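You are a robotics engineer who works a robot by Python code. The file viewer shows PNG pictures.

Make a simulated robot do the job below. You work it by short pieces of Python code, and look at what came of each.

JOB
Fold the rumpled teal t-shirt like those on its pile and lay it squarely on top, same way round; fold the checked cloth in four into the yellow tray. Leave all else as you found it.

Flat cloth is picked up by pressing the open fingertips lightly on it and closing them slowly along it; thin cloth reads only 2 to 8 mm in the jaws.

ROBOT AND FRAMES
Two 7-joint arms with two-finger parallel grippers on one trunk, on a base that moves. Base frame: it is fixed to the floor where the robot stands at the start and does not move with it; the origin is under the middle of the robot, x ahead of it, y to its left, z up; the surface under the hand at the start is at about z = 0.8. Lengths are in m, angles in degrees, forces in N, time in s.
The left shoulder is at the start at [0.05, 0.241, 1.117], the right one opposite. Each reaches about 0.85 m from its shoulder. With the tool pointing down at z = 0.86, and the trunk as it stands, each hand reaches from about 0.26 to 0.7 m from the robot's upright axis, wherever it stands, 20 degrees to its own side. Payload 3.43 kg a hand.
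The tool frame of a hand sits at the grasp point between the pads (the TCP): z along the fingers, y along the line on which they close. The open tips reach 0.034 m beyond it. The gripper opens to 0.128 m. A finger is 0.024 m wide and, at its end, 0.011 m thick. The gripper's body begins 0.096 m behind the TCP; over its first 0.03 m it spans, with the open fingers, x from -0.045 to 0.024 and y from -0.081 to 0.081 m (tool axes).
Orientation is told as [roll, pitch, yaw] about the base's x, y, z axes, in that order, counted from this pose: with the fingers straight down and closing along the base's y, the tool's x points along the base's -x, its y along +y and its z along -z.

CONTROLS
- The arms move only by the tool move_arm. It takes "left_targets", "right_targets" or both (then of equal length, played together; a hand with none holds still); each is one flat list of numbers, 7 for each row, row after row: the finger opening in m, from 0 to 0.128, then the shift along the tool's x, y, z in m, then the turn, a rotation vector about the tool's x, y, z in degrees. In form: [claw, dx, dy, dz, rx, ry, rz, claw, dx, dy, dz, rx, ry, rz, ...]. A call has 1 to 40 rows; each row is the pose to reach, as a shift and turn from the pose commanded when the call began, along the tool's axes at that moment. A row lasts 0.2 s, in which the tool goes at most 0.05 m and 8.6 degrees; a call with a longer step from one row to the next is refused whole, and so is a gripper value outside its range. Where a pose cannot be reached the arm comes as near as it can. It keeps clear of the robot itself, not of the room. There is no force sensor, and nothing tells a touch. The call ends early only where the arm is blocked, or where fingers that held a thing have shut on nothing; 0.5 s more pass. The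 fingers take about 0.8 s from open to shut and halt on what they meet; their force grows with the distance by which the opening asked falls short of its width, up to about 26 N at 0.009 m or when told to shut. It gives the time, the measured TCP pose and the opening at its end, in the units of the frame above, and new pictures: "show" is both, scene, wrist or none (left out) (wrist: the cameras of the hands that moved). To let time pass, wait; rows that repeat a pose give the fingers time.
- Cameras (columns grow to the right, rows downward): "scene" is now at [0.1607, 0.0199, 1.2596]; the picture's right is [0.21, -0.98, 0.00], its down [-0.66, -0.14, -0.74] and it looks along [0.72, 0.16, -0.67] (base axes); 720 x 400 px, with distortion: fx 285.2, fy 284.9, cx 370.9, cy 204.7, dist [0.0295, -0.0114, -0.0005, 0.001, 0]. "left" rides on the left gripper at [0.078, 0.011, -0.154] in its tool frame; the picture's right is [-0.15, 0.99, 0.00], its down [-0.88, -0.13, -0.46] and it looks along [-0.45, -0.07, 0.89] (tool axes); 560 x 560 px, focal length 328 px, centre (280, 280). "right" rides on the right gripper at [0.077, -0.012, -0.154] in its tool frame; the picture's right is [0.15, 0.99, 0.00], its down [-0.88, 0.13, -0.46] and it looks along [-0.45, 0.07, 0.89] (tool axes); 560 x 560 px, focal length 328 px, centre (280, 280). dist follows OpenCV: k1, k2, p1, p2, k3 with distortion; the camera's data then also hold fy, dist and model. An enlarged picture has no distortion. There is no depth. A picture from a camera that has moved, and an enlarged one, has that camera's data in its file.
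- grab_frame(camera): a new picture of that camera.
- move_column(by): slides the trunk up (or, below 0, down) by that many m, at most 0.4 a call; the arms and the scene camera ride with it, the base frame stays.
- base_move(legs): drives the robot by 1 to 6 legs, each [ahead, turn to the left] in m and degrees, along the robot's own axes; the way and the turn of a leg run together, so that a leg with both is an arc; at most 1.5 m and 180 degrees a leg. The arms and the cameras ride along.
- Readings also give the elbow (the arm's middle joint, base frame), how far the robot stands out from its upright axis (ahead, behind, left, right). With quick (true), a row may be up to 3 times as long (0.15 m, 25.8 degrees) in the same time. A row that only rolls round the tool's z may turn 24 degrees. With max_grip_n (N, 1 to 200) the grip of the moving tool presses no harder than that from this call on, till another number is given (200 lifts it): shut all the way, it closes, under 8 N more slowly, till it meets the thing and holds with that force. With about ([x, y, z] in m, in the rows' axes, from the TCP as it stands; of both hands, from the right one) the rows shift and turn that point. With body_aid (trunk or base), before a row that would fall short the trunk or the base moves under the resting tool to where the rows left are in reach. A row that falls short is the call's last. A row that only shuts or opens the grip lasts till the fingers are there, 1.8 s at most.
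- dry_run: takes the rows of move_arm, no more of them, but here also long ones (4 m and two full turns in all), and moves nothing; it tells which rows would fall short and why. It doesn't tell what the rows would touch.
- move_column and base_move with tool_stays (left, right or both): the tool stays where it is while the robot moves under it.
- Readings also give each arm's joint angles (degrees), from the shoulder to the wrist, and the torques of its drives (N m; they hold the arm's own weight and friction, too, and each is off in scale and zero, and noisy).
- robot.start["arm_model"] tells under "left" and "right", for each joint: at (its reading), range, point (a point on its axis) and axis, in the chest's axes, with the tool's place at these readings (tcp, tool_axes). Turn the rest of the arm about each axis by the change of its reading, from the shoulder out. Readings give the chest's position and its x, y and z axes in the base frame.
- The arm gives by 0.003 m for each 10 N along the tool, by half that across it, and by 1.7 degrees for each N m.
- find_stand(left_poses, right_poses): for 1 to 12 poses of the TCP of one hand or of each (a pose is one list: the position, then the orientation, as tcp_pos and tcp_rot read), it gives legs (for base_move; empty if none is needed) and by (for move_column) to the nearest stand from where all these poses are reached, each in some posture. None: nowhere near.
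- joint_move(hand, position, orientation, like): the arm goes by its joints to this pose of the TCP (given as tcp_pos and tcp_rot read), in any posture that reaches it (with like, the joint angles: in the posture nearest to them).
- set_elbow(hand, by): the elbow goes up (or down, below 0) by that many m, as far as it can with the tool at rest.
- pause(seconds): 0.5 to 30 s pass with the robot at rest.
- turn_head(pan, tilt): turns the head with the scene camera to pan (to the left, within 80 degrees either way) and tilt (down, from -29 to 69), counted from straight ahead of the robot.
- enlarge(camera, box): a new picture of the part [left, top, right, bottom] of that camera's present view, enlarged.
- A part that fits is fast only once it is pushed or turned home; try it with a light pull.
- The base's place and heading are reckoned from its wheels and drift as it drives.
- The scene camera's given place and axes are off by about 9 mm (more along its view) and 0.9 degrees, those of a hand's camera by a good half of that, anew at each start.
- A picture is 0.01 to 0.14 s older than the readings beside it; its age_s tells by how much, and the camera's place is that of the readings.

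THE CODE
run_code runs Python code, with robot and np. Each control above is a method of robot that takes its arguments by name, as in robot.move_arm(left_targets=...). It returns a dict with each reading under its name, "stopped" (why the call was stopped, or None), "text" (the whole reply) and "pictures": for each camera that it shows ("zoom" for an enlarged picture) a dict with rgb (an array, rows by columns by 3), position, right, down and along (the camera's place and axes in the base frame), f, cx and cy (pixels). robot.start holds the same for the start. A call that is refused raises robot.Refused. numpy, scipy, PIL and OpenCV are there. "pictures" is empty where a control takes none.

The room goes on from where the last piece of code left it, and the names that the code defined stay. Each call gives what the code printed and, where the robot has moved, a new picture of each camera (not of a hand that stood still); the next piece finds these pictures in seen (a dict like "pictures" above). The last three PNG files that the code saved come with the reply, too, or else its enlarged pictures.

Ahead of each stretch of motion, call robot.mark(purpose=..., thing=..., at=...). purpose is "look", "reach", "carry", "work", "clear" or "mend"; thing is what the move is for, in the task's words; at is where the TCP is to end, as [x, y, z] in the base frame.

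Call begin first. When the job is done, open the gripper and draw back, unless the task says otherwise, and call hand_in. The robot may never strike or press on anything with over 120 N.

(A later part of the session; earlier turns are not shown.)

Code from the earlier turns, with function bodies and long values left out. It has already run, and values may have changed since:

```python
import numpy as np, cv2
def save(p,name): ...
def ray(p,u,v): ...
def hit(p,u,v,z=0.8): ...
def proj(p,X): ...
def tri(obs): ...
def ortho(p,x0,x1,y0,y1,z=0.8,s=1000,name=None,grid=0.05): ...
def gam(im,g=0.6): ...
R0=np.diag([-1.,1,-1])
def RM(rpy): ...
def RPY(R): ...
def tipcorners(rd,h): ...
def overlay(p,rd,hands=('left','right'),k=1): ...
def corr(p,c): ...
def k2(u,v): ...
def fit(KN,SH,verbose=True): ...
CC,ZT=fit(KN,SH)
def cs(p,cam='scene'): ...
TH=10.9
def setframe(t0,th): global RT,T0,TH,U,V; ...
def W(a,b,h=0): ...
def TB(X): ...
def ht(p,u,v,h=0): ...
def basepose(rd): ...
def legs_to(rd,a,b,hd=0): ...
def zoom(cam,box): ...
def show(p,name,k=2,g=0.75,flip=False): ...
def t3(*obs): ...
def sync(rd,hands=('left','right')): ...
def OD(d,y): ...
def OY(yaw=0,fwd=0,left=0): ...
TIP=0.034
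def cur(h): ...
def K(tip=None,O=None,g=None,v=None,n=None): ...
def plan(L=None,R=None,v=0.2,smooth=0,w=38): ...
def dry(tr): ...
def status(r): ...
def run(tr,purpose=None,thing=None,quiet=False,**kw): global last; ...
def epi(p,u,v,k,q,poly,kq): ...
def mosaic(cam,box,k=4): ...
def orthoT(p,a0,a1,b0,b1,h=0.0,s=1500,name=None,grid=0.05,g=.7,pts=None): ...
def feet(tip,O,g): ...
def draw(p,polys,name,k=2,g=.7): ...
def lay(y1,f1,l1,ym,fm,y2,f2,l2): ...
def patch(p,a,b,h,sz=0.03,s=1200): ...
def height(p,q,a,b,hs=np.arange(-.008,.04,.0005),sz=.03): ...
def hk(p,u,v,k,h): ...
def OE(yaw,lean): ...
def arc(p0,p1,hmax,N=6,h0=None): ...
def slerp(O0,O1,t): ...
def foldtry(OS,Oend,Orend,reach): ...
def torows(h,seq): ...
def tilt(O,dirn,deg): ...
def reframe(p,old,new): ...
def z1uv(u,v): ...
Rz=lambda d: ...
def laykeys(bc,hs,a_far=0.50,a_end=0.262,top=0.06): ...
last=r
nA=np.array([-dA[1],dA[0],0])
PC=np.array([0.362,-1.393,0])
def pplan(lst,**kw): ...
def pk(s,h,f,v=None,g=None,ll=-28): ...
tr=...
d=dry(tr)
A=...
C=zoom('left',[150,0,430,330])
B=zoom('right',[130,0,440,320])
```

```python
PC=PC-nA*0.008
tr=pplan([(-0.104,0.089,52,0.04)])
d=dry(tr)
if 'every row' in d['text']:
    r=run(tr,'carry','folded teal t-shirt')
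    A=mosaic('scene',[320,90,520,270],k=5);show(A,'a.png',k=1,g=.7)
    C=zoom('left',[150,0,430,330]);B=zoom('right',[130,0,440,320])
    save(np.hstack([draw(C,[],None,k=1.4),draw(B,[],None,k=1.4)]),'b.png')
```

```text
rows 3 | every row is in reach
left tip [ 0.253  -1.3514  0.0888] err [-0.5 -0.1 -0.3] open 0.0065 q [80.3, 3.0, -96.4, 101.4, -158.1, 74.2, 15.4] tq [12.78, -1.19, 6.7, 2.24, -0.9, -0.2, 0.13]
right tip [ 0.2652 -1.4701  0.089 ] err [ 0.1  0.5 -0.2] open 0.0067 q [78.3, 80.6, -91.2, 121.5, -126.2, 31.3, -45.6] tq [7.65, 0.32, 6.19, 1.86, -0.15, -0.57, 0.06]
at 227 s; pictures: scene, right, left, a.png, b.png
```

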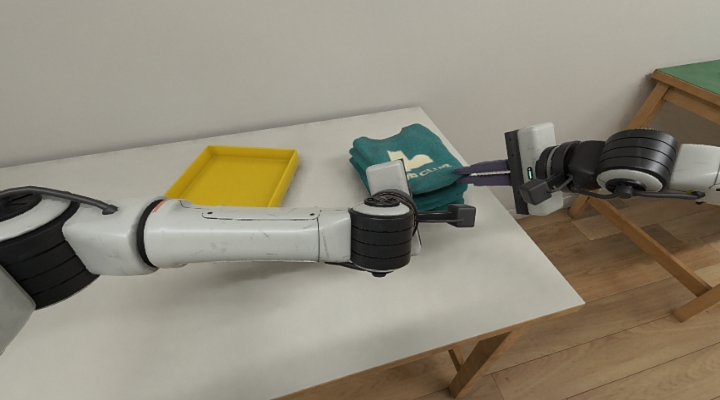

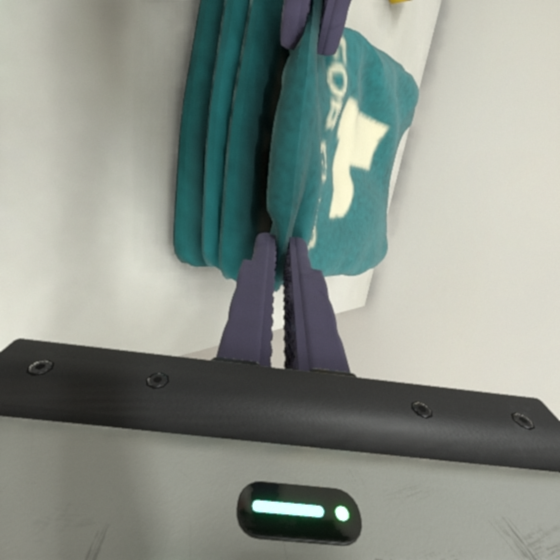

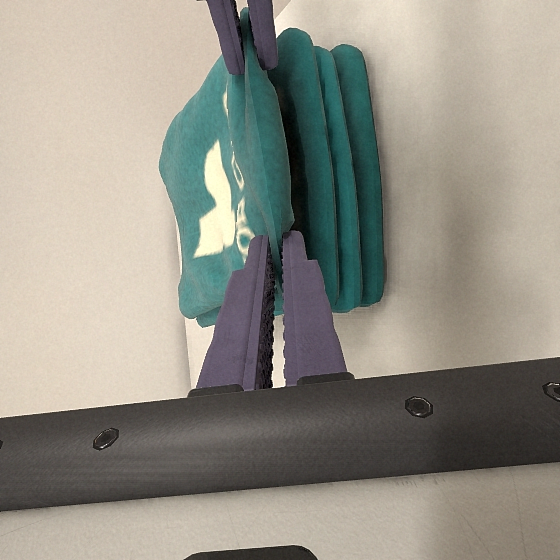

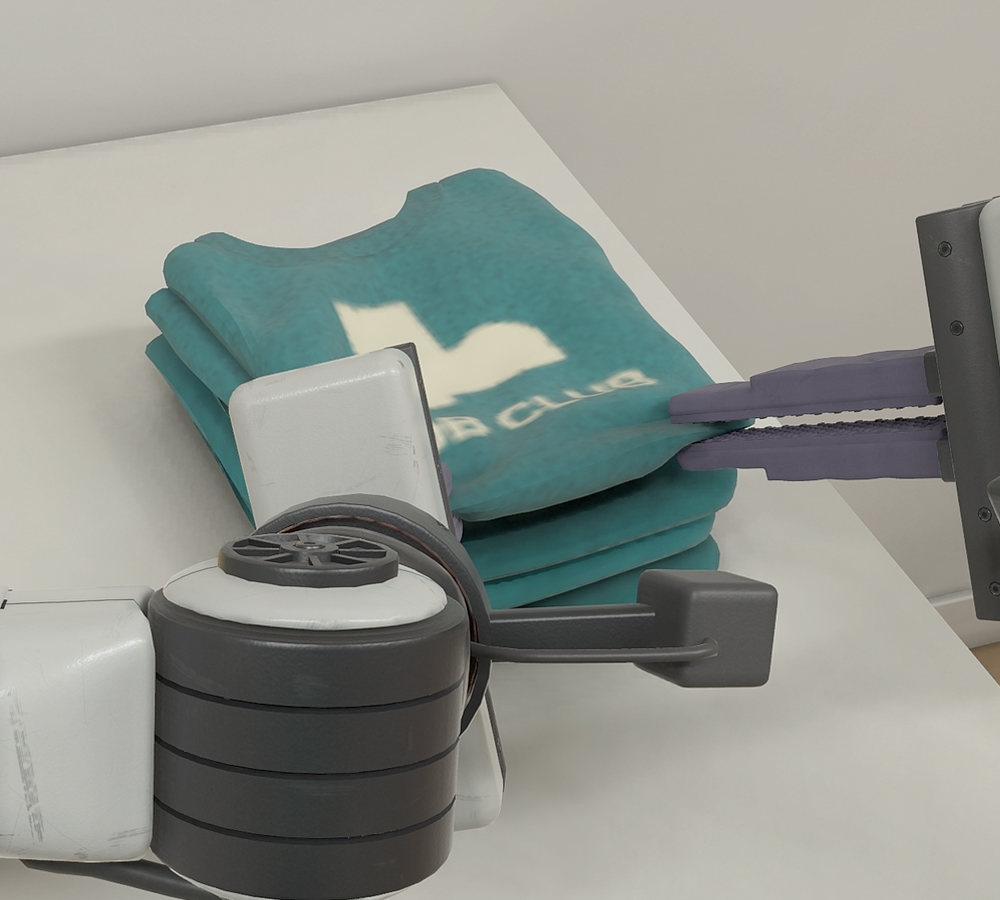

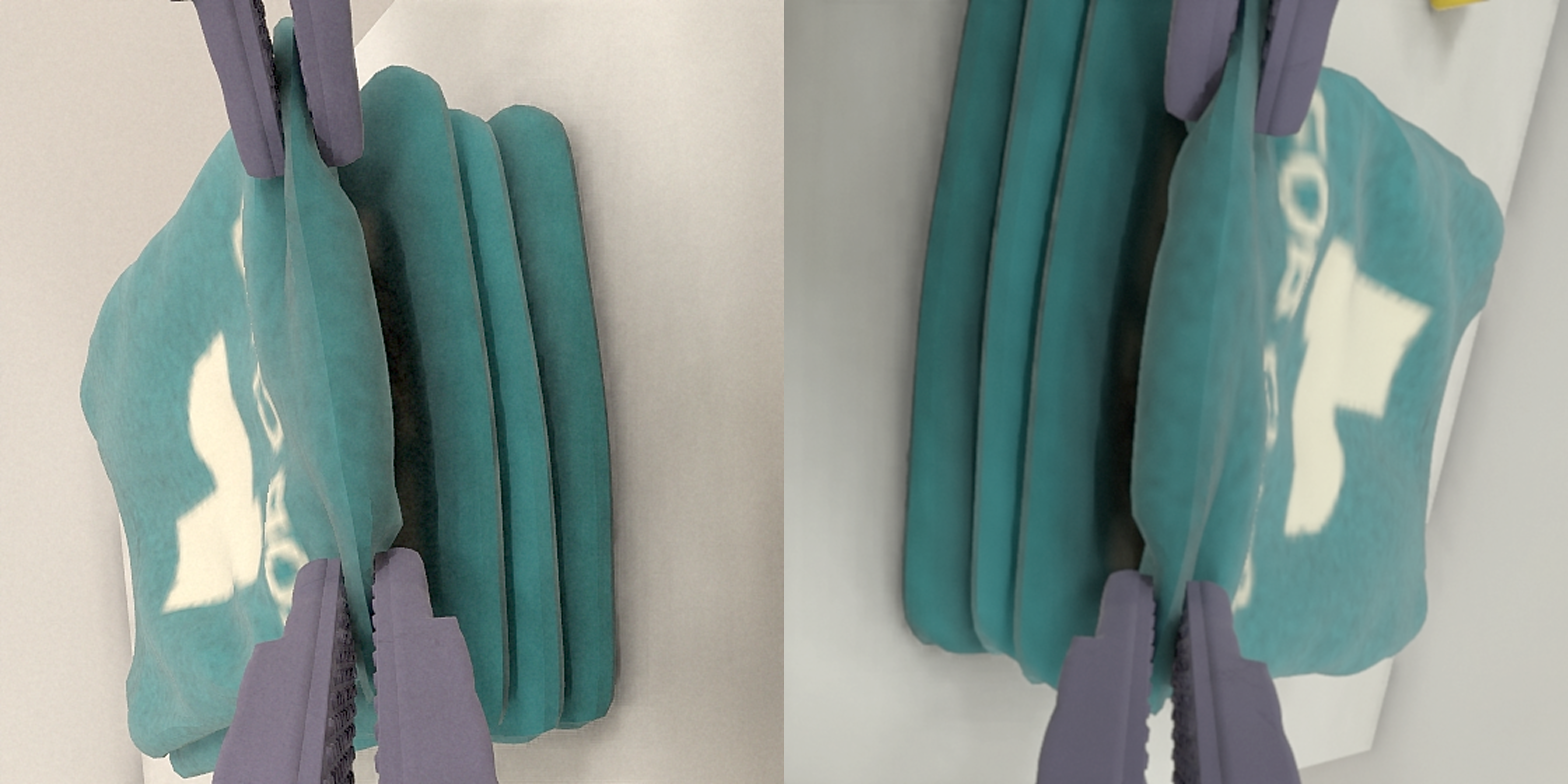

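```python
s0,h0=-0.104,0.089
tr=pplan([(s0+0.002,h0+0.003,52,None,0.022),(s0+0.005,h0+0.007,52,None,0.036),(s0+0.007,h0+0.010,52,None,0.042),(s0+0.007,h0+0.010,52,None,0.042),(s0-0.04,h0+0.010,48,0.06,0.042)],v=0.1)
d=dry(tr)
if 'every row' in d['text']:
    r=run(tr,'clear','folded teal t-shirt',quiet=True)
    tr=plan(L=[K([0.19,-1.31,0.15],OY(80,fwd=30,left=-24),0.04),K([0.19,-1.20,0.21],OY(60,fwd=10,left=-12),0.04)],R=[K([0.215,-1.48,0.16],OY(-75,fwd=30,left=12),0.04),K([0.24,-1.50,0.23],OY(-60,fwd=12,left=10),0.04)],v=0.15,smooth=2)
    d=dry(tr)
    if 'every row' in d['text']:
        r=run(tr,'clear','folded teal t-shirt')
        A=mosaic('scene',[320,90,520,270],k=5);show(A,'a.png',k=1,g=.7)
```

```text
rows 8 | every row is in reach
rows 8 | every row is in reach
left tip [ 0.1895 -1.1999  0.2102] err [-0.5  0.2  0.2] open 0.0395 q [97.4, 18.0, -71.2, 96.3, -88.9, 96.8, -37.4] tq [14.25, -0.56, 6.07, 0.15, -0.25, -0.21, 0.19]
right tip [ 0.2395 -1.4999  0.2304] err [-0.4 -0.1  0.4] open 0.0389 q [105.9, 56.2, -81.2, 86.3, -78.7, 97.0, -90.4] tq [11.85, -2.39, 5.93, 0.36, 0.02, -0.29, 0.16]
at 232 s; pictures: scene, right, left, a.png
```

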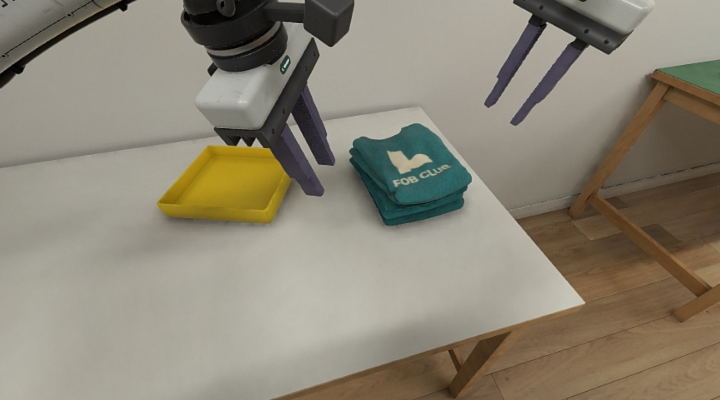

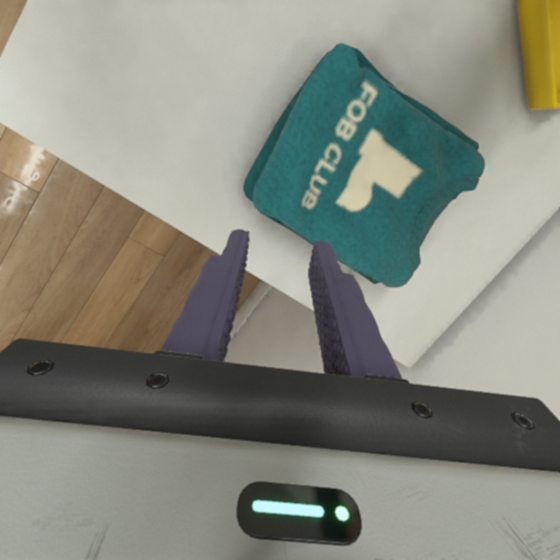

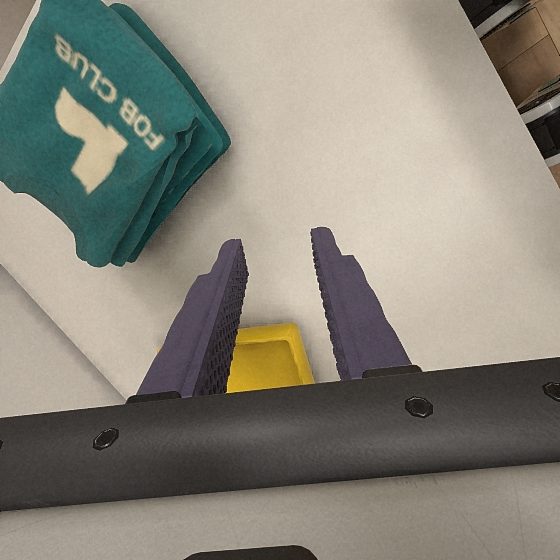

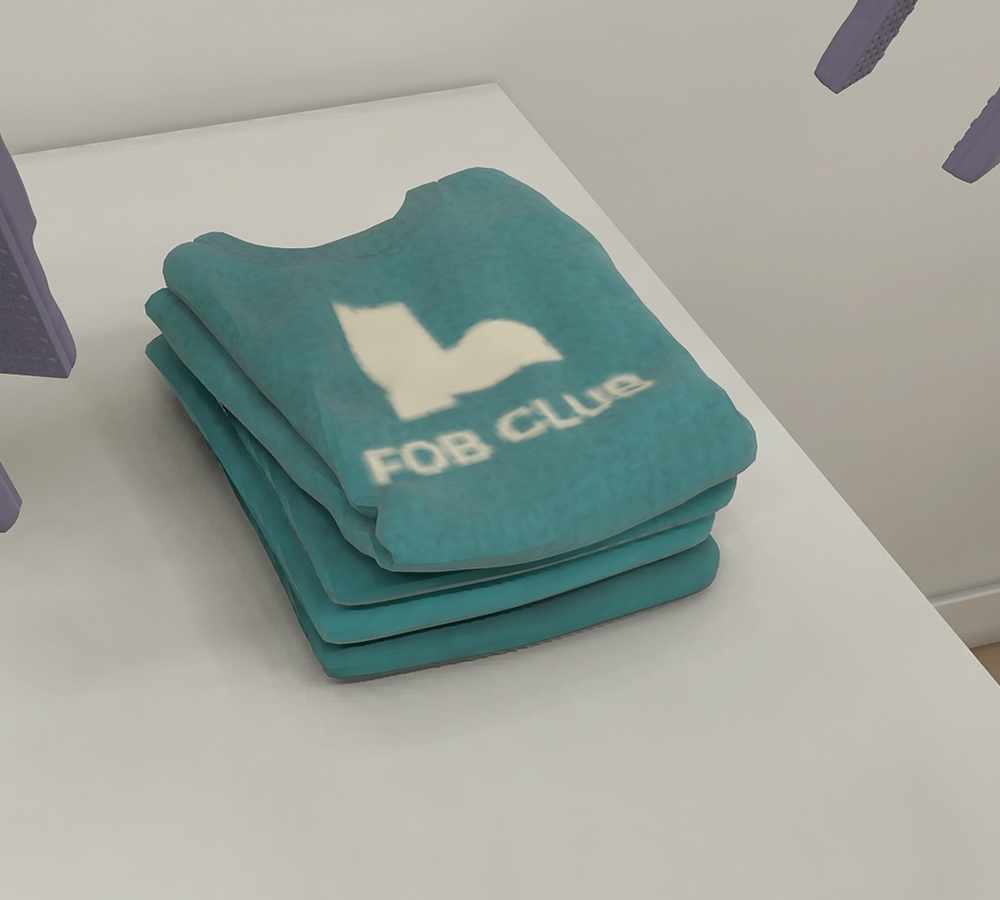

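```python
B=zoom('right',[225,25,505,305]);C=zoom('left',[0,0,280,280])
ref=np.array([(0.241,-1.315),(0.257,-1.495),(0.471,-1.481),(0.494,-1.436),(0.47,-1.38),(0.481,-1.329),(0.449,-1.289)])
save(np.hstack([orthoT(p_,.19,.52,-1.54,-1.25,h=.08,s=2400,grid=.02,pts=[ref]) for p_ in(B,C)]),'a.png')
show(B,'b.png',k=2,g=.65);show(C,'c.png',k=2,g=.65)
for a_ in(.27,.31,.36,.41,.44): print(a_,[height(B,C,a_,b_,hs=np.arange(.055,.115,.001),sz=.025) for b_ in(-1.33,-1.36,-1.39,-1.42,-1.46)])
```

```text
0.27 [(0.085, 0.55), (0.086, 0.91), (0.085, 0.93), (0.088, 0.96), (0.087, 0.29)]
0.31 [(0.083, 0.72), (0.086, 0.94), (0.084, 0.96), (0.087, 0.96), (0.087, 0.92)]
0.36 [(0.095, 0.72), (0.086, 0.78), (0.081, 0.99), (0.087, 0.98), (0.096, 0.74)]
0.41 [(0.087, 0.73), (0.091, 0.66), (0.085, 0.8), (0.092, 0.55), (0.102, 0.17)]
0.44 [(0.055, 0.2), (0.082, 0.51), (0.085, 0.94), (0.088, 0.75), (0.07, 0.21)]
at 232 s; pictures: a.png, b.png, c.png
```

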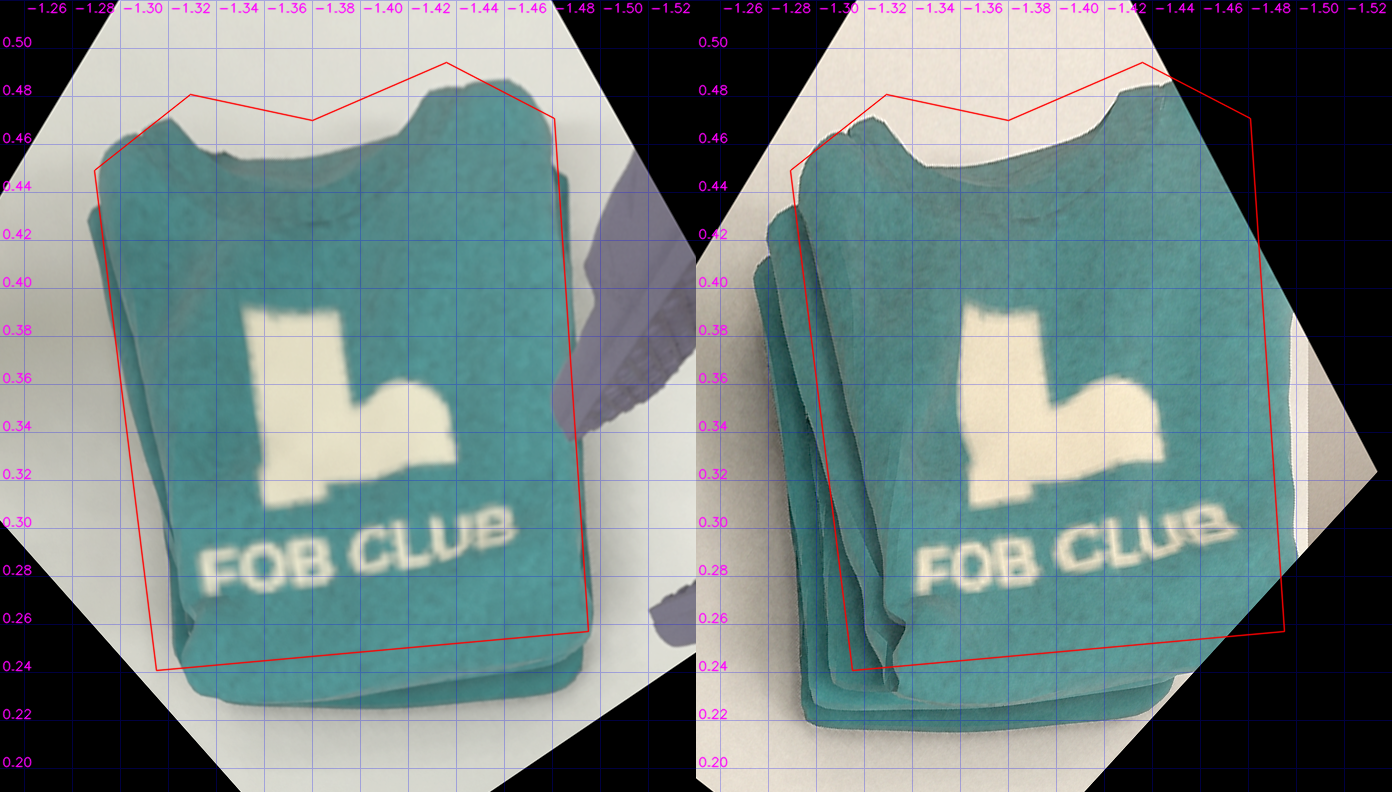

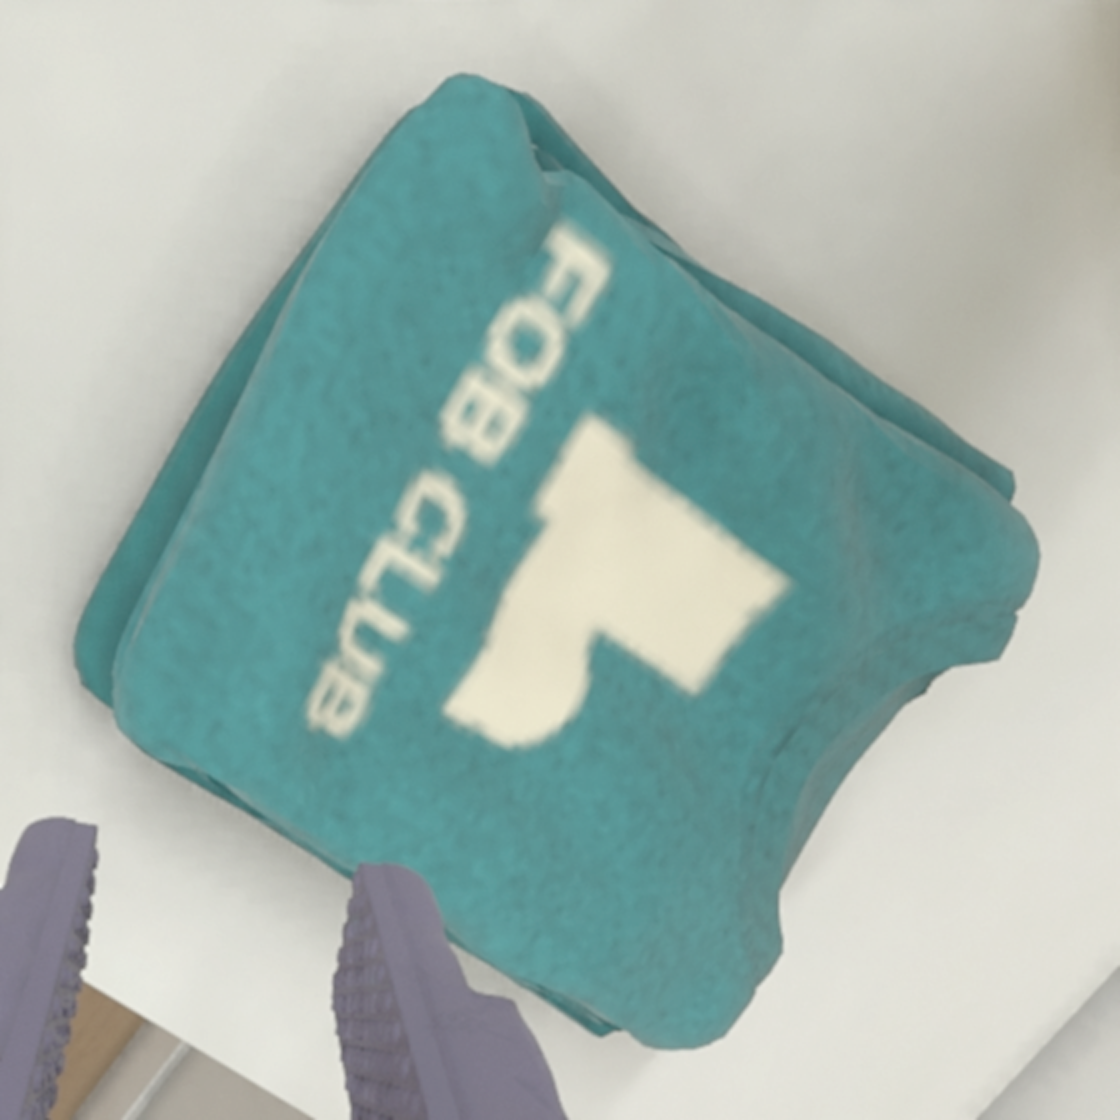

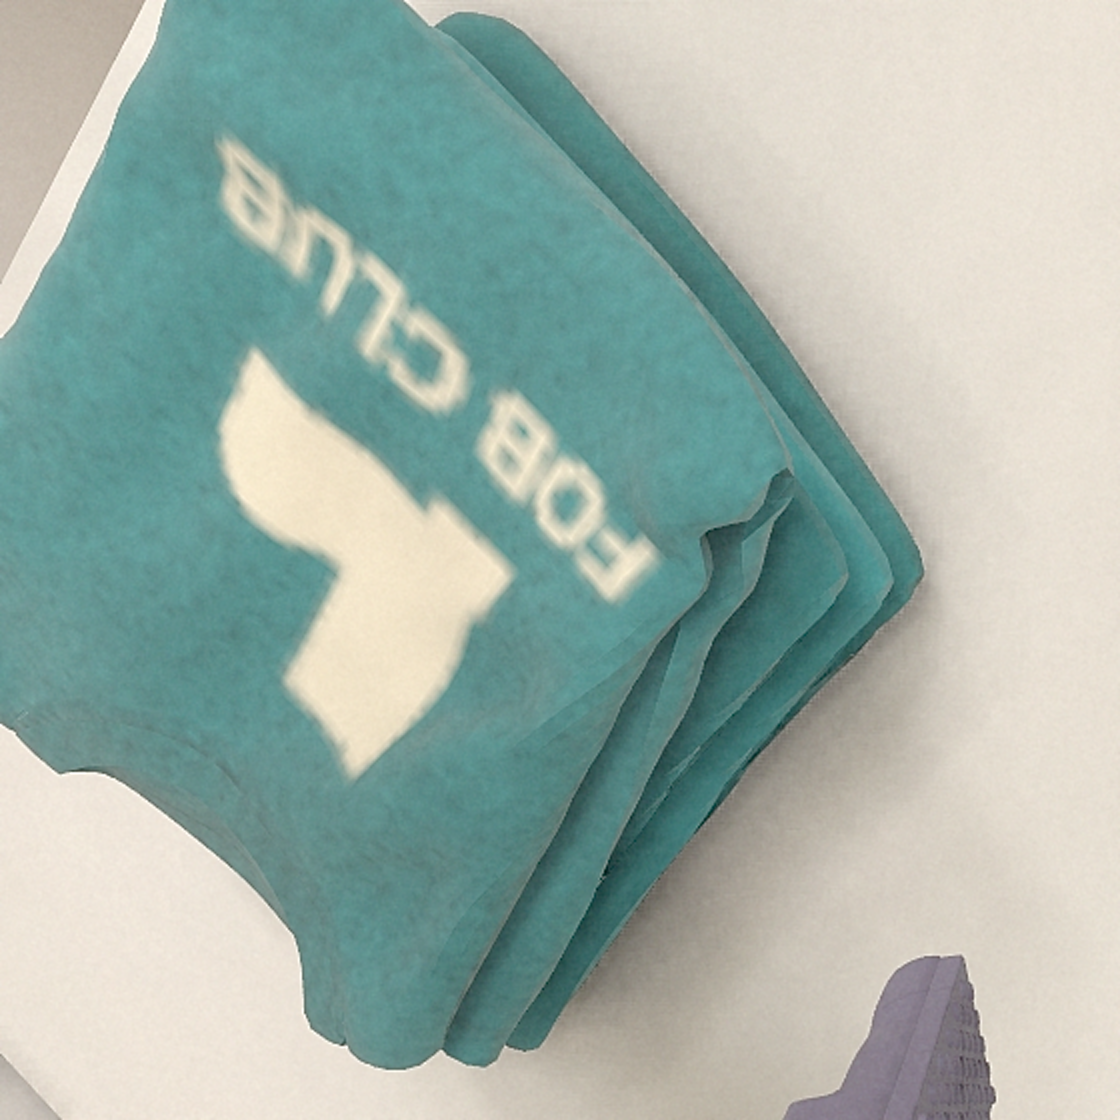

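```python
lg=legs_to(last,-0.262,-0.735,25);print(lg)
robot.mark(purpose='reach',thing='checked cloth',at=[round(float(x),3) for x in W(0.17,-0.55,0.245)])
r=robot.base_move(legs=lg);print(r['stopped'],r['robot x, y, heading'])
r=robot.turn_head(pan=10,tilt=50);last=r;sync(r);status(r)
print(TB([*basepose(r)[:2],0]),basepose(r)[2]-TH)
```

```text
[[0, 92.62508258577468], [0.42949670654939237, 0], [0, -64.20508258577468]]
None [0.3246, -0.2959, 34.4]
left tip [ 0.1737 -0.5528  0.2101] err [0. 0. 0.] open 0.0395 q [97.5, 17.8, -71.2, 96.1, -89.0, 96.8, -37.4] tq [13.68, -0.45, 6.41, 0.25, -0.18, -0.21, 0.1]
right tip [ 0.3581 -0.7937  0.23  ] err [0. 0. 0.] open 0.0389 q [105.8, 56.2, -81.1, 86.3, -79.0, 96.9, -90.2] tq [11.36, -3.17, 5.89, 0.3, 0.1, -0.28, 0.1]
[-0.2454 -0.7345 -0.7979] 24.38
at 242 s; pictures: scene, right, left
```

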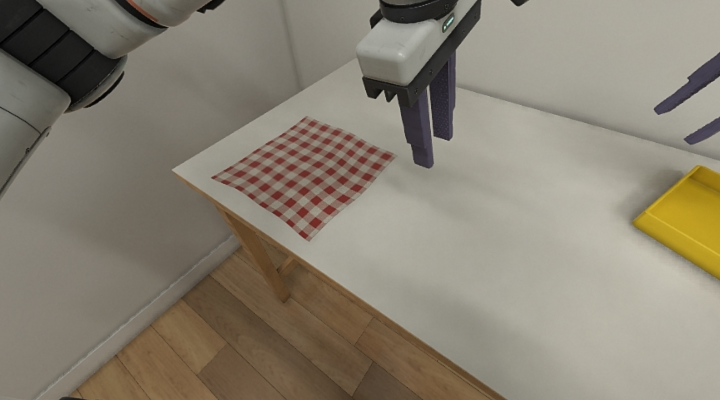

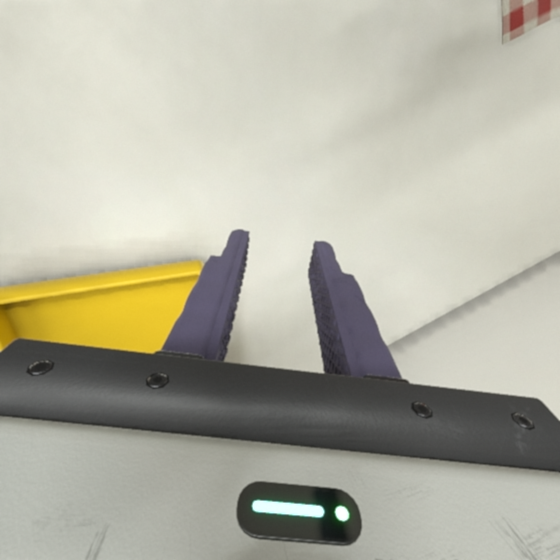

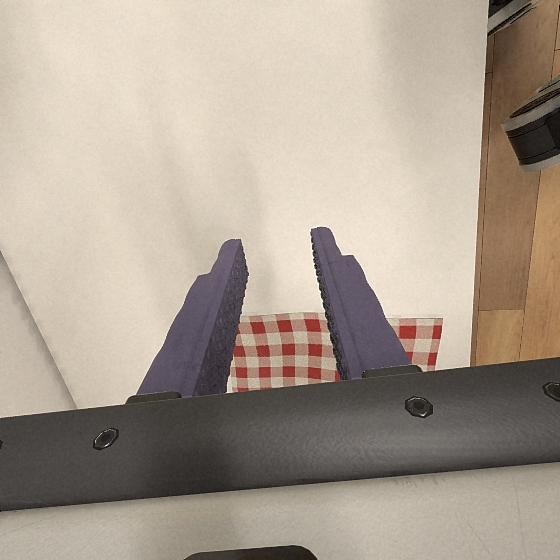

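```python
S=mosaic('scene',[150,90,690,400],3)
show(S,'S.png',1)
pl=cs(robot.grab_frame(camera='left')['pictures']['left'],'left');pr=cs(robot.grab_frame(camera='right')['pictures']['right'],'right')
orthoT(S,-0.05,0.7,-1.25,0.05,0.002,1100,'o.png')
save(np.hstack([gam(pl['rgb'],.7),gam(pr['rgb'],.7)]),'h.png')
print(last['text'])
```

```text
clock: 242.4
left_tcp_pos: [0.6967, -0.0421, 1.0407]
left_tcp_rot: [-14.8, 5.4, 97.3]
left_opening: 0.0395
left_joint angles: [97.5, 17.8, -71.2, 96.1, -89.0, 96.8, -37.4]
left_joint torques: [13.68, -0.45, 6.41, 0.25, -0.18, -0.21, 0.1]
left_elbow: [0.427, 0.162, 1.162]
right_tcp_pos: [0.9274, -0.2582, 1.0606]
right_tcp_rot: [15.5, 2.9, -21.7]
right_opening: 0.0389
right_joint angles: [105.8, 56.2, -81.1, 86.3, -79.0, 96.9, -90.2]
right_joint torques: [11.36, -3.17, 5.89, 0.3, 0.1, -0.28, 0.1]
right_elbow: [0.788, -0.567, 1.171]
trunk travel left (down, up): [-0.288, 0.113]
robot x, y, heading: [0.3246, -0.2959, 34.4]
stands out: [0.57, 0.28, 0.38, 0.55]
chest position: [0.3211, -0.2965, 1.1168]
chest axes: [[0.8238, 0.5669, 0.0], [-0.5669, 0.8238, 0.0], [0.0, 0.0, 1.0]]
head pan, tilt: [10.1, 50.1]
at 242 s; pictures: S.png, o.png, h.png
```

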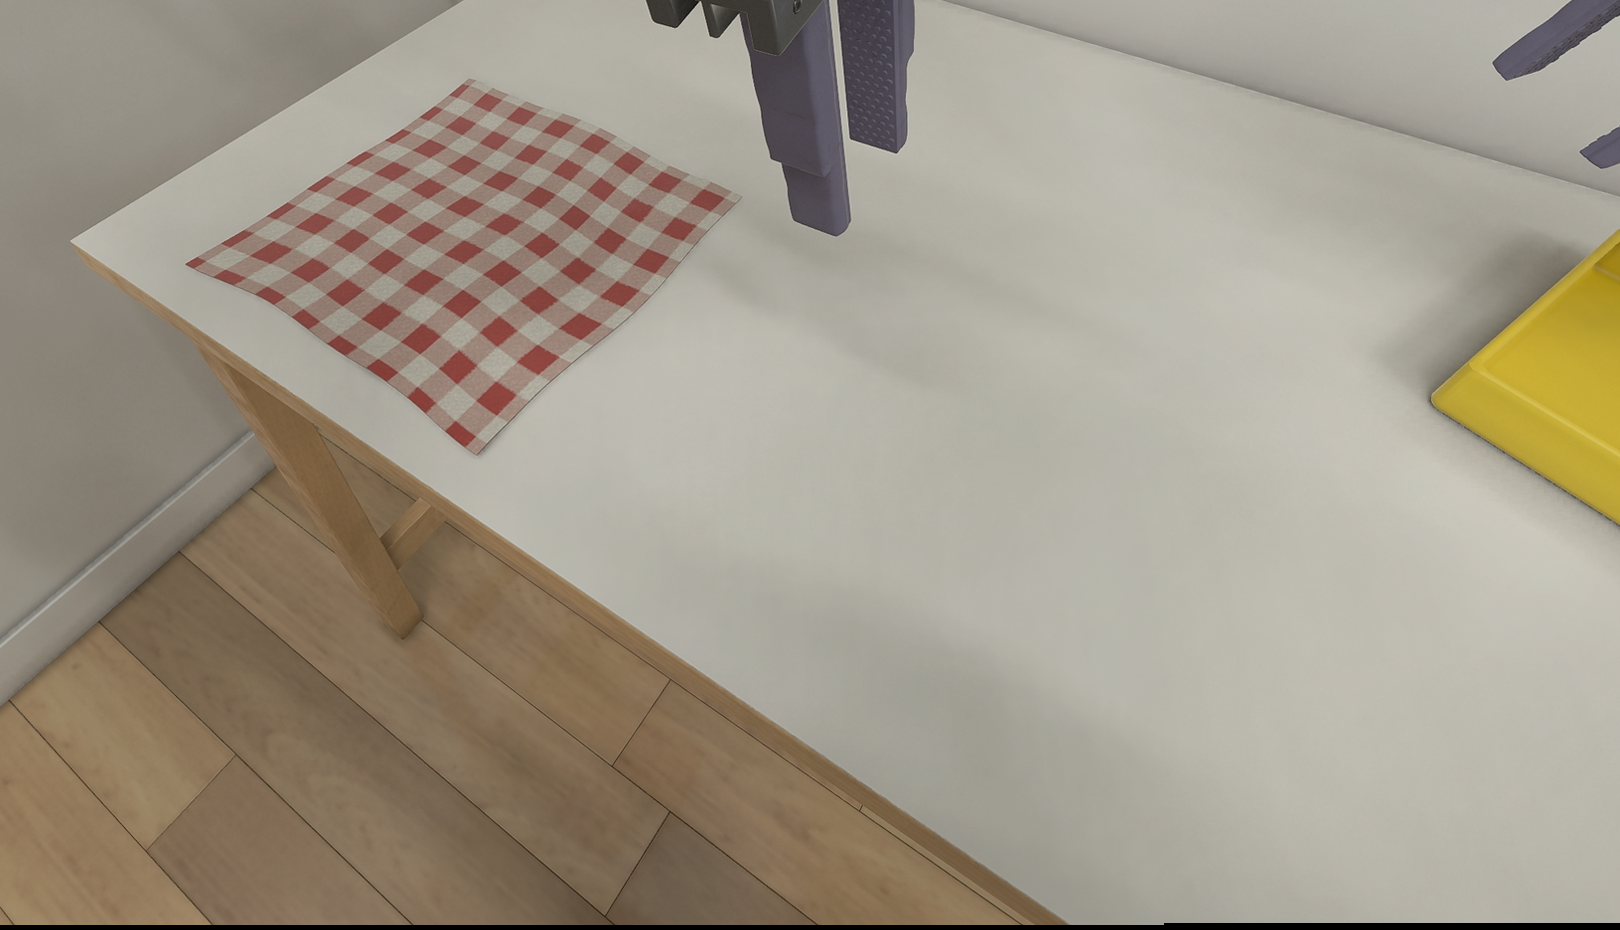

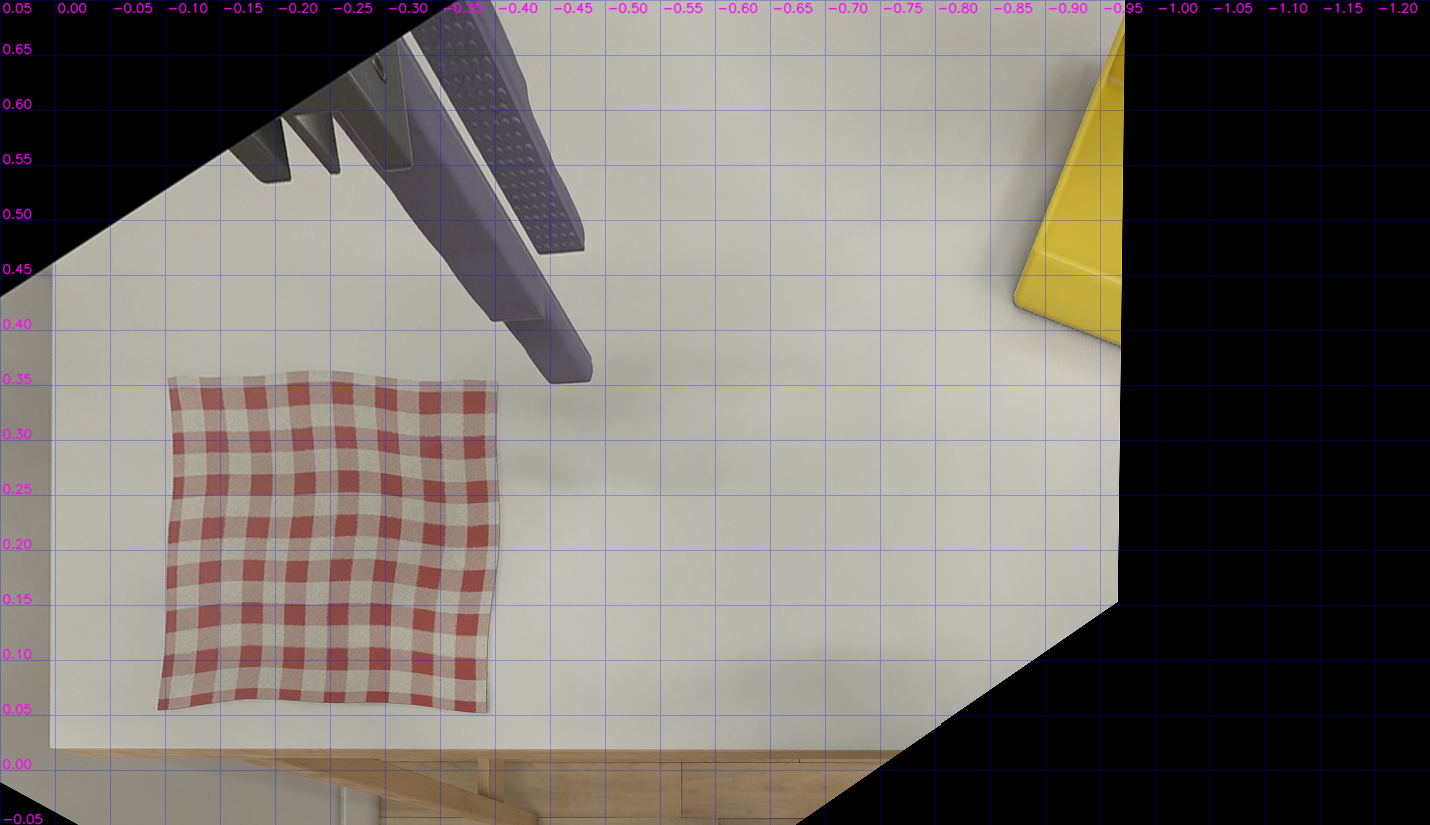

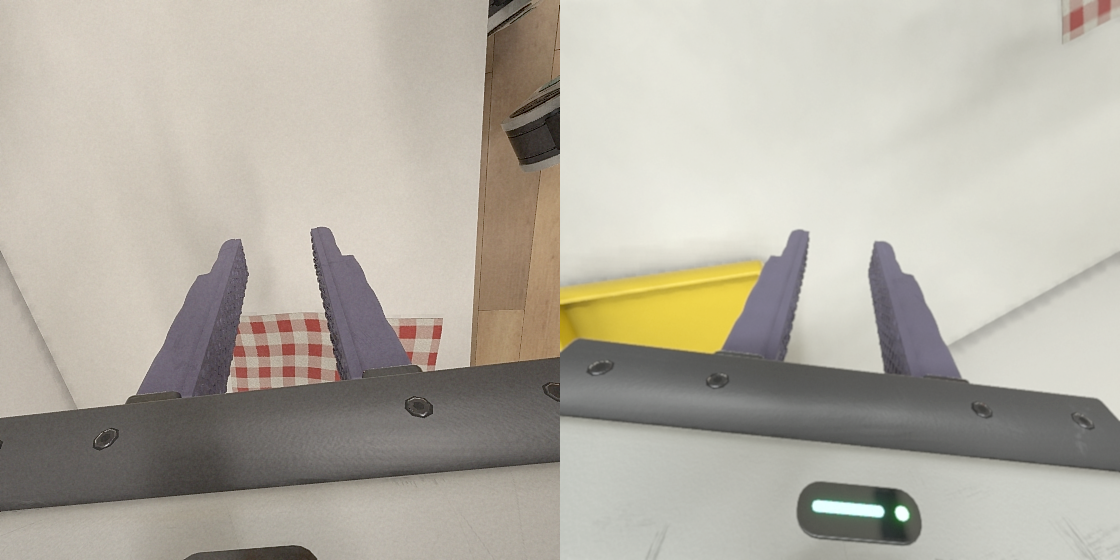

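```python
c=hk(S,71,241,1,.002);e=hk(S,1069,922,1,.002);print(c,e)
dth=np.degrees(np.arctan2(-(c[0]-e[0]),(c[1]-e[1])));print(dth)
Cw=W(*c)
th=TH+dth;Un=np.array([np.cos(np.radians(th)),np.sin(np.radians(th))])
setframe(Cw[:2]-0.0035*Un,th)
print(hk(S,71,241,1,.002),hk(S,1069,922,1,.002))
for n,(u,v) in dict(nr=(478,454),fr=(742,198),fl=(469,79),nl=(186,264)).items(): print(n,hk(S,u,v,1,.004))
print('tray',hk(S,1431,400,1,.038))
print('left cam nr',ht(pl,442.5,318.5,.004),'edge',ht(pl,488,5,.002),ht(pl,470,365,.002))
print('right cam fr',ht(pr,503,43,.004))
x,y,h=basepose(last);print(TB([x,y,ZT]),h-TH)
print(cur('left'),cur('right'))
print(TIP,R0)
```

```text
[0.0202 0.0027 0.002 ] [ 0.019  -0.7715  0.002 ]
-0.08880764706206626
[ 0.0035 -0.      0.002 ] [ 0.0035 -0.7742  0.002 ]
nr [ 0.0361 -0.3969  0.004 ]
fr [ 0.3332 -0.4069  0.004 ]
fl [ 0.3367 -0.1085  0.004 ]
nl [ 0.0374 -0.0995  0.004 ]
tray [ 0.3678 -0.8574  0.038 ]
left cam nr [ 0.0374 -0.3952  0.004 ] edge [ 0.0047 -0.6966  0.002 ] [ 0.0053 -0.3275  0.002 ]
right cam fr [ 0.3388 -0.4046  0.004 ]
[-0.261  -0.7376  0.    ] 24.468807647062064
(array([ 0.1579, -0.5553,  0.2101]), array([[-0.0457, -0.9669,  0.251 ],
       [-0.9945,  0.0204, -0.1026],
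       [ 0.0941, -0.2543, -0.9625]]), 0.04) (array([ 0.3427, -0.7959,  0.23  ]), array([[-0.8504,  0.5169,  0.0986],
       [ 0.5238,  0.8134,  0.2531],
       [ 0.0506,  0.2669, -0.9624]]), 0.04)
0.034 [[-1.  0.  0.]
 [ 0.  1.  0.]
 [ 0.  0. -1.]]
at 242 s; pictures: none, as the robot has not moved
```

```python
s2=np.sqrt(.5)
NR=np.array([0.037,-0.396]);FR=np.array([0.336,-0.406])
g0=0.036
def P3(p,h): return np.array([p[0],p[1],h])
pL=NR+np.array([s2,s2])*(g0/2-0.003)
pR=FR+np.array([-s2,s2])*(g0/2-0.003)+np.array([s2,s2])*0.005
for yl,yl2,leanR in[(135,225,27),(-20,45,27),(135,200,22)]:
    OL=tilt(OY(yl),(s2,s2),4);OR=tilt(tilt(OY(45),(s2,s2),leanR),(-s2,s2),4)
    D=0.45
    L=[K(P3(pL,.05),OL,g0),K(P3(pL,.002)),K(P3(pL+[.01,-.2],.05),OY(yl)),K(P3(pL+[.02,-D+.03],.08),OY(yl+(yl2-yl)*.25)),K(P3(pL+[.02,-D+.15],.1),OY((yl+yl2)/2)),K(P3(pL+[.02,-D+.28],.015),OY(yl2)),K(P3(pL+[.0,-D+.31],.015))]
    R=[K(P3(pR,.055),OR,g0),K(P3(pR,.008)),K(P3(pR+[.01,-.2],.05),OY(35)),K(P3(pR+[.0,-D+.03],.08),OY(22)),K(P3(pR+[.0,-D+.15],.1),OY(0)),K(P3(pR+[.0,-D+.28],.015),OY(-45)),K(P3(pR+[.02,-D+.31],.015))]
    print(yl,yl2,leanR);d=dry(plan(L,R))
```

```text
135 225 27
rows 37 | left hand would fall short: row 26, 27 (row 26: the arm would meet the robot's body; short by 0.036 m and 4.0 degrees; another posture of the arm reaches the last pose; with body_aid the robot looks for a place from which the rows are in reach)
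right hand would fall short: row 37 (row 37: the arm is stretched; short by 0.008 m and 0.0 degrees; no clear posture reaches the last pose from here; it does with the base 0.1 m ahead and 0.0 to the left; it does with the tool turned by [12.0, -9.0, 0.0] degrees about the base axes; with body_aid the robot looks for a place from which the rows are in reach)
-20 45 27
rows 40 | left hand would fall short: row 29, 30 (row 29: the arm would meet the robot's body; short by 0.036 m and 3.0 degrees; another posture of the arm reaches the last pose; with body_aid the robot looks for a place from which the rows are in reach)
right hand would fall short: row 40 (row 40: the arm is stretched; short by 0.008 m and 0.0 degrees; no clear posture reaches the last pose from here; it does with the base 0.1 m ahead and 0.0 to the left; it does with the tool turned by [12.0, -9.0, 0.0] degrees about the base axes; with body_aid the robot looks for a place from which the rows are in reach)
135 200 22
rows 37 | left hand would fall short: row 26, 27 (row 26: the arm would meet the robot's body; short by 0.036 m and 3.0 degrees; another posture of the arm reaches the last pose; with body_aid the robot looks for a place from which the rows are in reach)
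right hand would fall short: row 37 (row 37: the arm is stretched; short by 0.008 m and 0.0 degrees; no clear posture reaches the last pose from here; it does with the base 0.1 m ahead and 0.0 to the left; it does with the tool turned by [12.0, -9.0, 0.0] degrees about the base axes; with body_aid the robot looks for a place from which the rows are in reach)
at 242 s; pictures: scene
```

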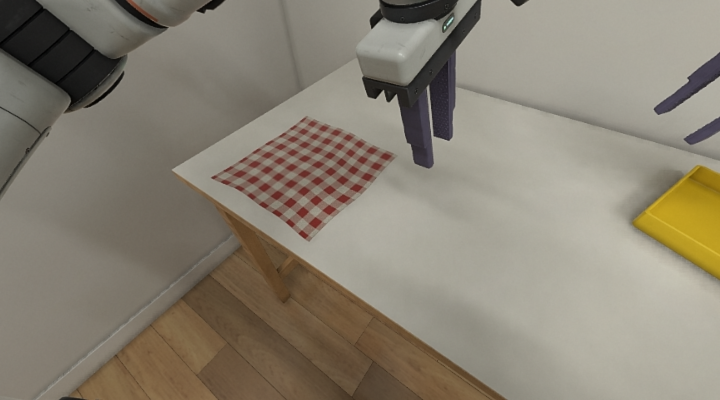

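```python
OL=tilt(OY(135),(s2,s2),4);OR=tilt(tilt(OY(45),(s2,s2),25),(-s2,s2),4)
for D,ll,hh in[(0.45,22,.08),(0.42,18,.08),(0.42,25,.09)]:
    L=[K(P3(pL,.05),OL,g0),K(P3(pL,.002)),K(P3(pL+[.01,-.2],.05),tilt(OY(145),(0,-1),8)),K(P3(pL+[.02,-D+.03],hh),tilt(OY(165),(0,-1),ll)),K(P3(pL+[.02,-D+.15],.1),tilt(OY(190),(0,-1),ll*.6)),K(P3(pL+[.02,-D+.28],.015),OY(220)),K(P3(pL+[.0,-D+.31],.015))]
    R=[K(P3(pR,.055),OR,g0),K(P3(pR,.008)),K(P3(pR+[.01,-.2],.05),tilt(OY(35),(1,0),10)),K(P3(pR+[.02,-D+.03],hh),OY(15)),K(P3(pR+[.02,-D+.15],.1),OY(-10)),K(P3(pR+[.02,-D+.28],.015),tilt(OY(-40),(1,.5),12)),K(P3(pR+[.04,-D+.31],.015),tilt(OY(-40),(1,.5),17))]
    print(D,ll);d=dry(plan(L,R))
```

```text
0.45 22
rows 36 | every row is in reach
0.42 18
rows 35 | every row is in reach
0.42 25
rows 35 | every row is in reach
at 242 s; pictures: scene
```

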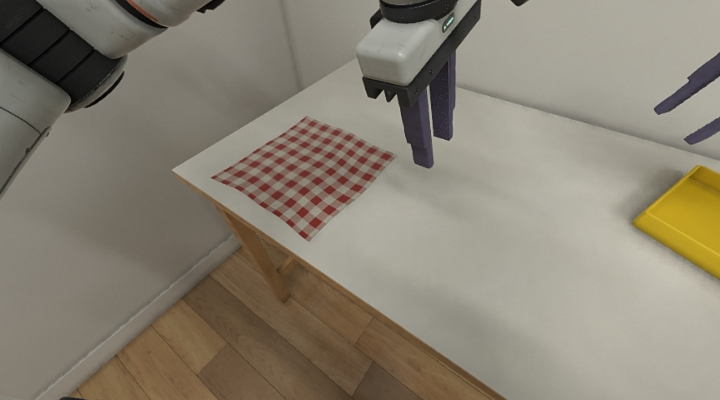

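```python
tr=plan(L=[K(P3(pL,.04),OL,g0)],R=[K(P3(pR,.045),OR,g0)],v=.22)
d=dry(tr)
if 'every row' in d['text']:
    run(tr,'reach','checked cloth')
    zl=zoom('left',[170,130,390,350]);zr=zoom('right',[170,130,390,350])
    a=draw(zl,feet(P3(pL,.004),OL,g0)+[P3(NR,.004)],None,1);b=draw(zr,feet(P3(pR,.009),OR,g0)+[P3(FR,.004)],None,1)
    save(np.hstack([a,b]),'z.png')
```

```text
rows 11 | every row is in reach
left tip [ 0.0475 -0.3851  0.0401] err [-0.1  0.2  0.1] open 0.0363 q [81.0, 46.1, -81.1, 113.7, -98.9, 94.6, -3.2] tq [12.49, -0.51, 6.61, 1.43, -0.03, 0.06, 0.18]
right tip [ 0.3287 -0.3923  0.0445] err [-0.2 -0.3 -0.4] open 0.0357 q [86.9, -6.9, -90.5, 37.6, -99.2, 63.3, -153.0] tq [16.21, -0.8, 3.68, 1.36, -0.11, -0.46, 0.12]
at 245 s; pictures: scene, right, left, z.png
```

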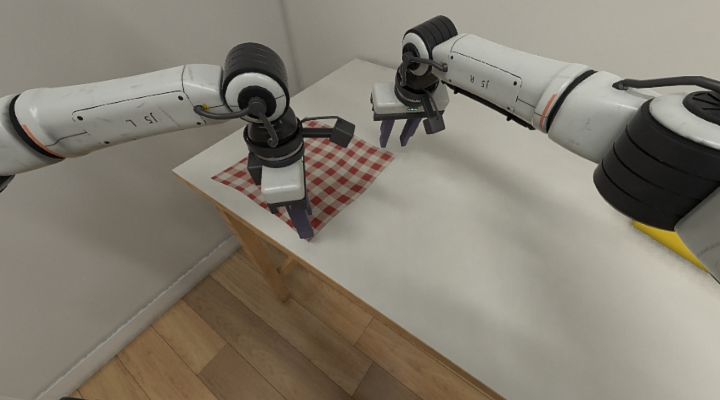

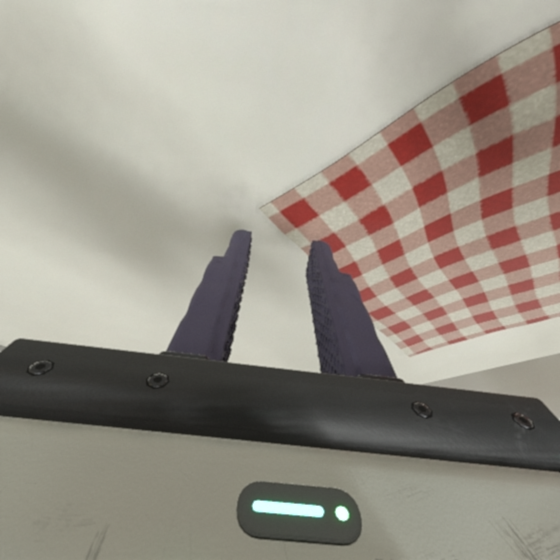

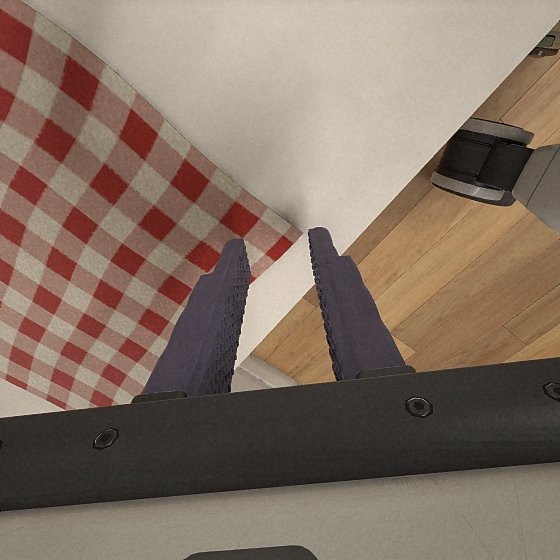

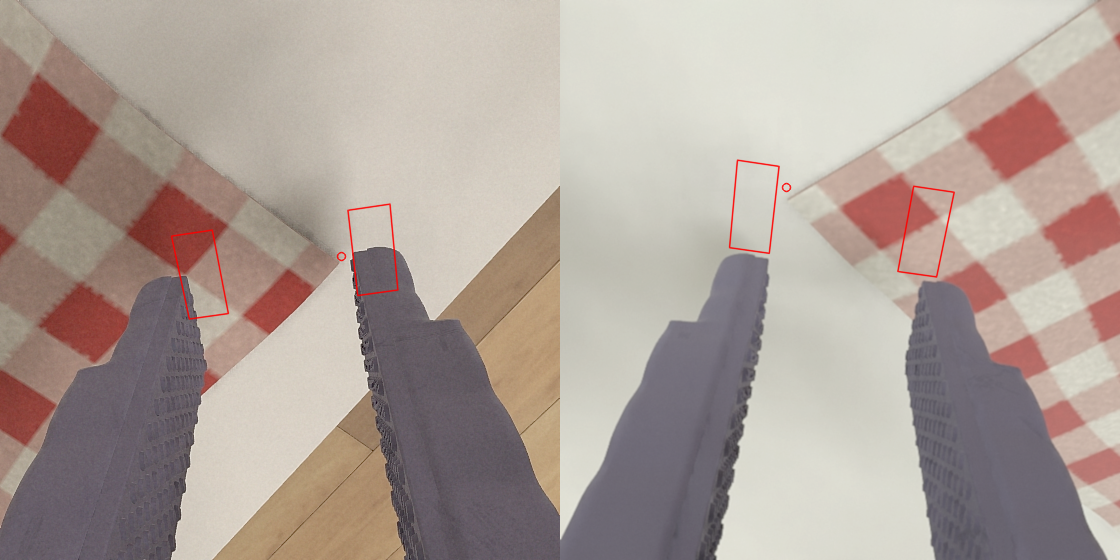

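```python
nr=ht(zl,343,258,.004)[:2];fr=ht(zr,228,198,.004)[:2];print(nr,fr)
pL=nr+np.array([s2,s2])*(g0/2-0.003)
pR=fr+np.array([-s2,s2])*(g0/2-0.003)+np.array([s2,s2])*0.005
tr=plan(L=[K(P3(pL,.012),v=.1),K(P3(pL,.0015),v=.04),K(n=1),K(P3(pL+[.007,0],.0015),g=0.0,n=6)],
        R=[K(P3(pR,.018),v=.1),K(P3(pR,.007),v=.04),K(n=1),K(P3(pR+[-.007,0],.007),g=0.0,n=6)])
run(tr,'reach','checked cloth')
zl=zoom('left',[170,130,390,350]);zr=zoom('right',[170,130,390,350])
save(np.hstack([gam(zl['rgb'],.7),gam(zr['rgb'],.7)]),'z.png')
```

```text
[ 0.0364 -0.3959] [ 0.3379 -0.4031]
left tip [ 0.0533 -0.3844  0.0033] err [-0.8  0.8  1.8] open 0.0019 q [77.1, 45.2, -83.3, 111.6, -103.4, 90.8, -4.0] tq [10.28, -0.43, 4.76, 1.66, -0.11, -0.19, 0.13]
right tip [ 0.3241 -0.3892  0.0083] err [ 0.1 -0.2  1.3] open 0.0017 q [83.4, -8.0, -92.1, 36.2, -100.7, 59.8, -152.5] tq [14.99, -1.24, 2.83, 1.47, -0.08, 0.1, 0.15]
at 248 s; pictures: scene, right, left, z.png
```

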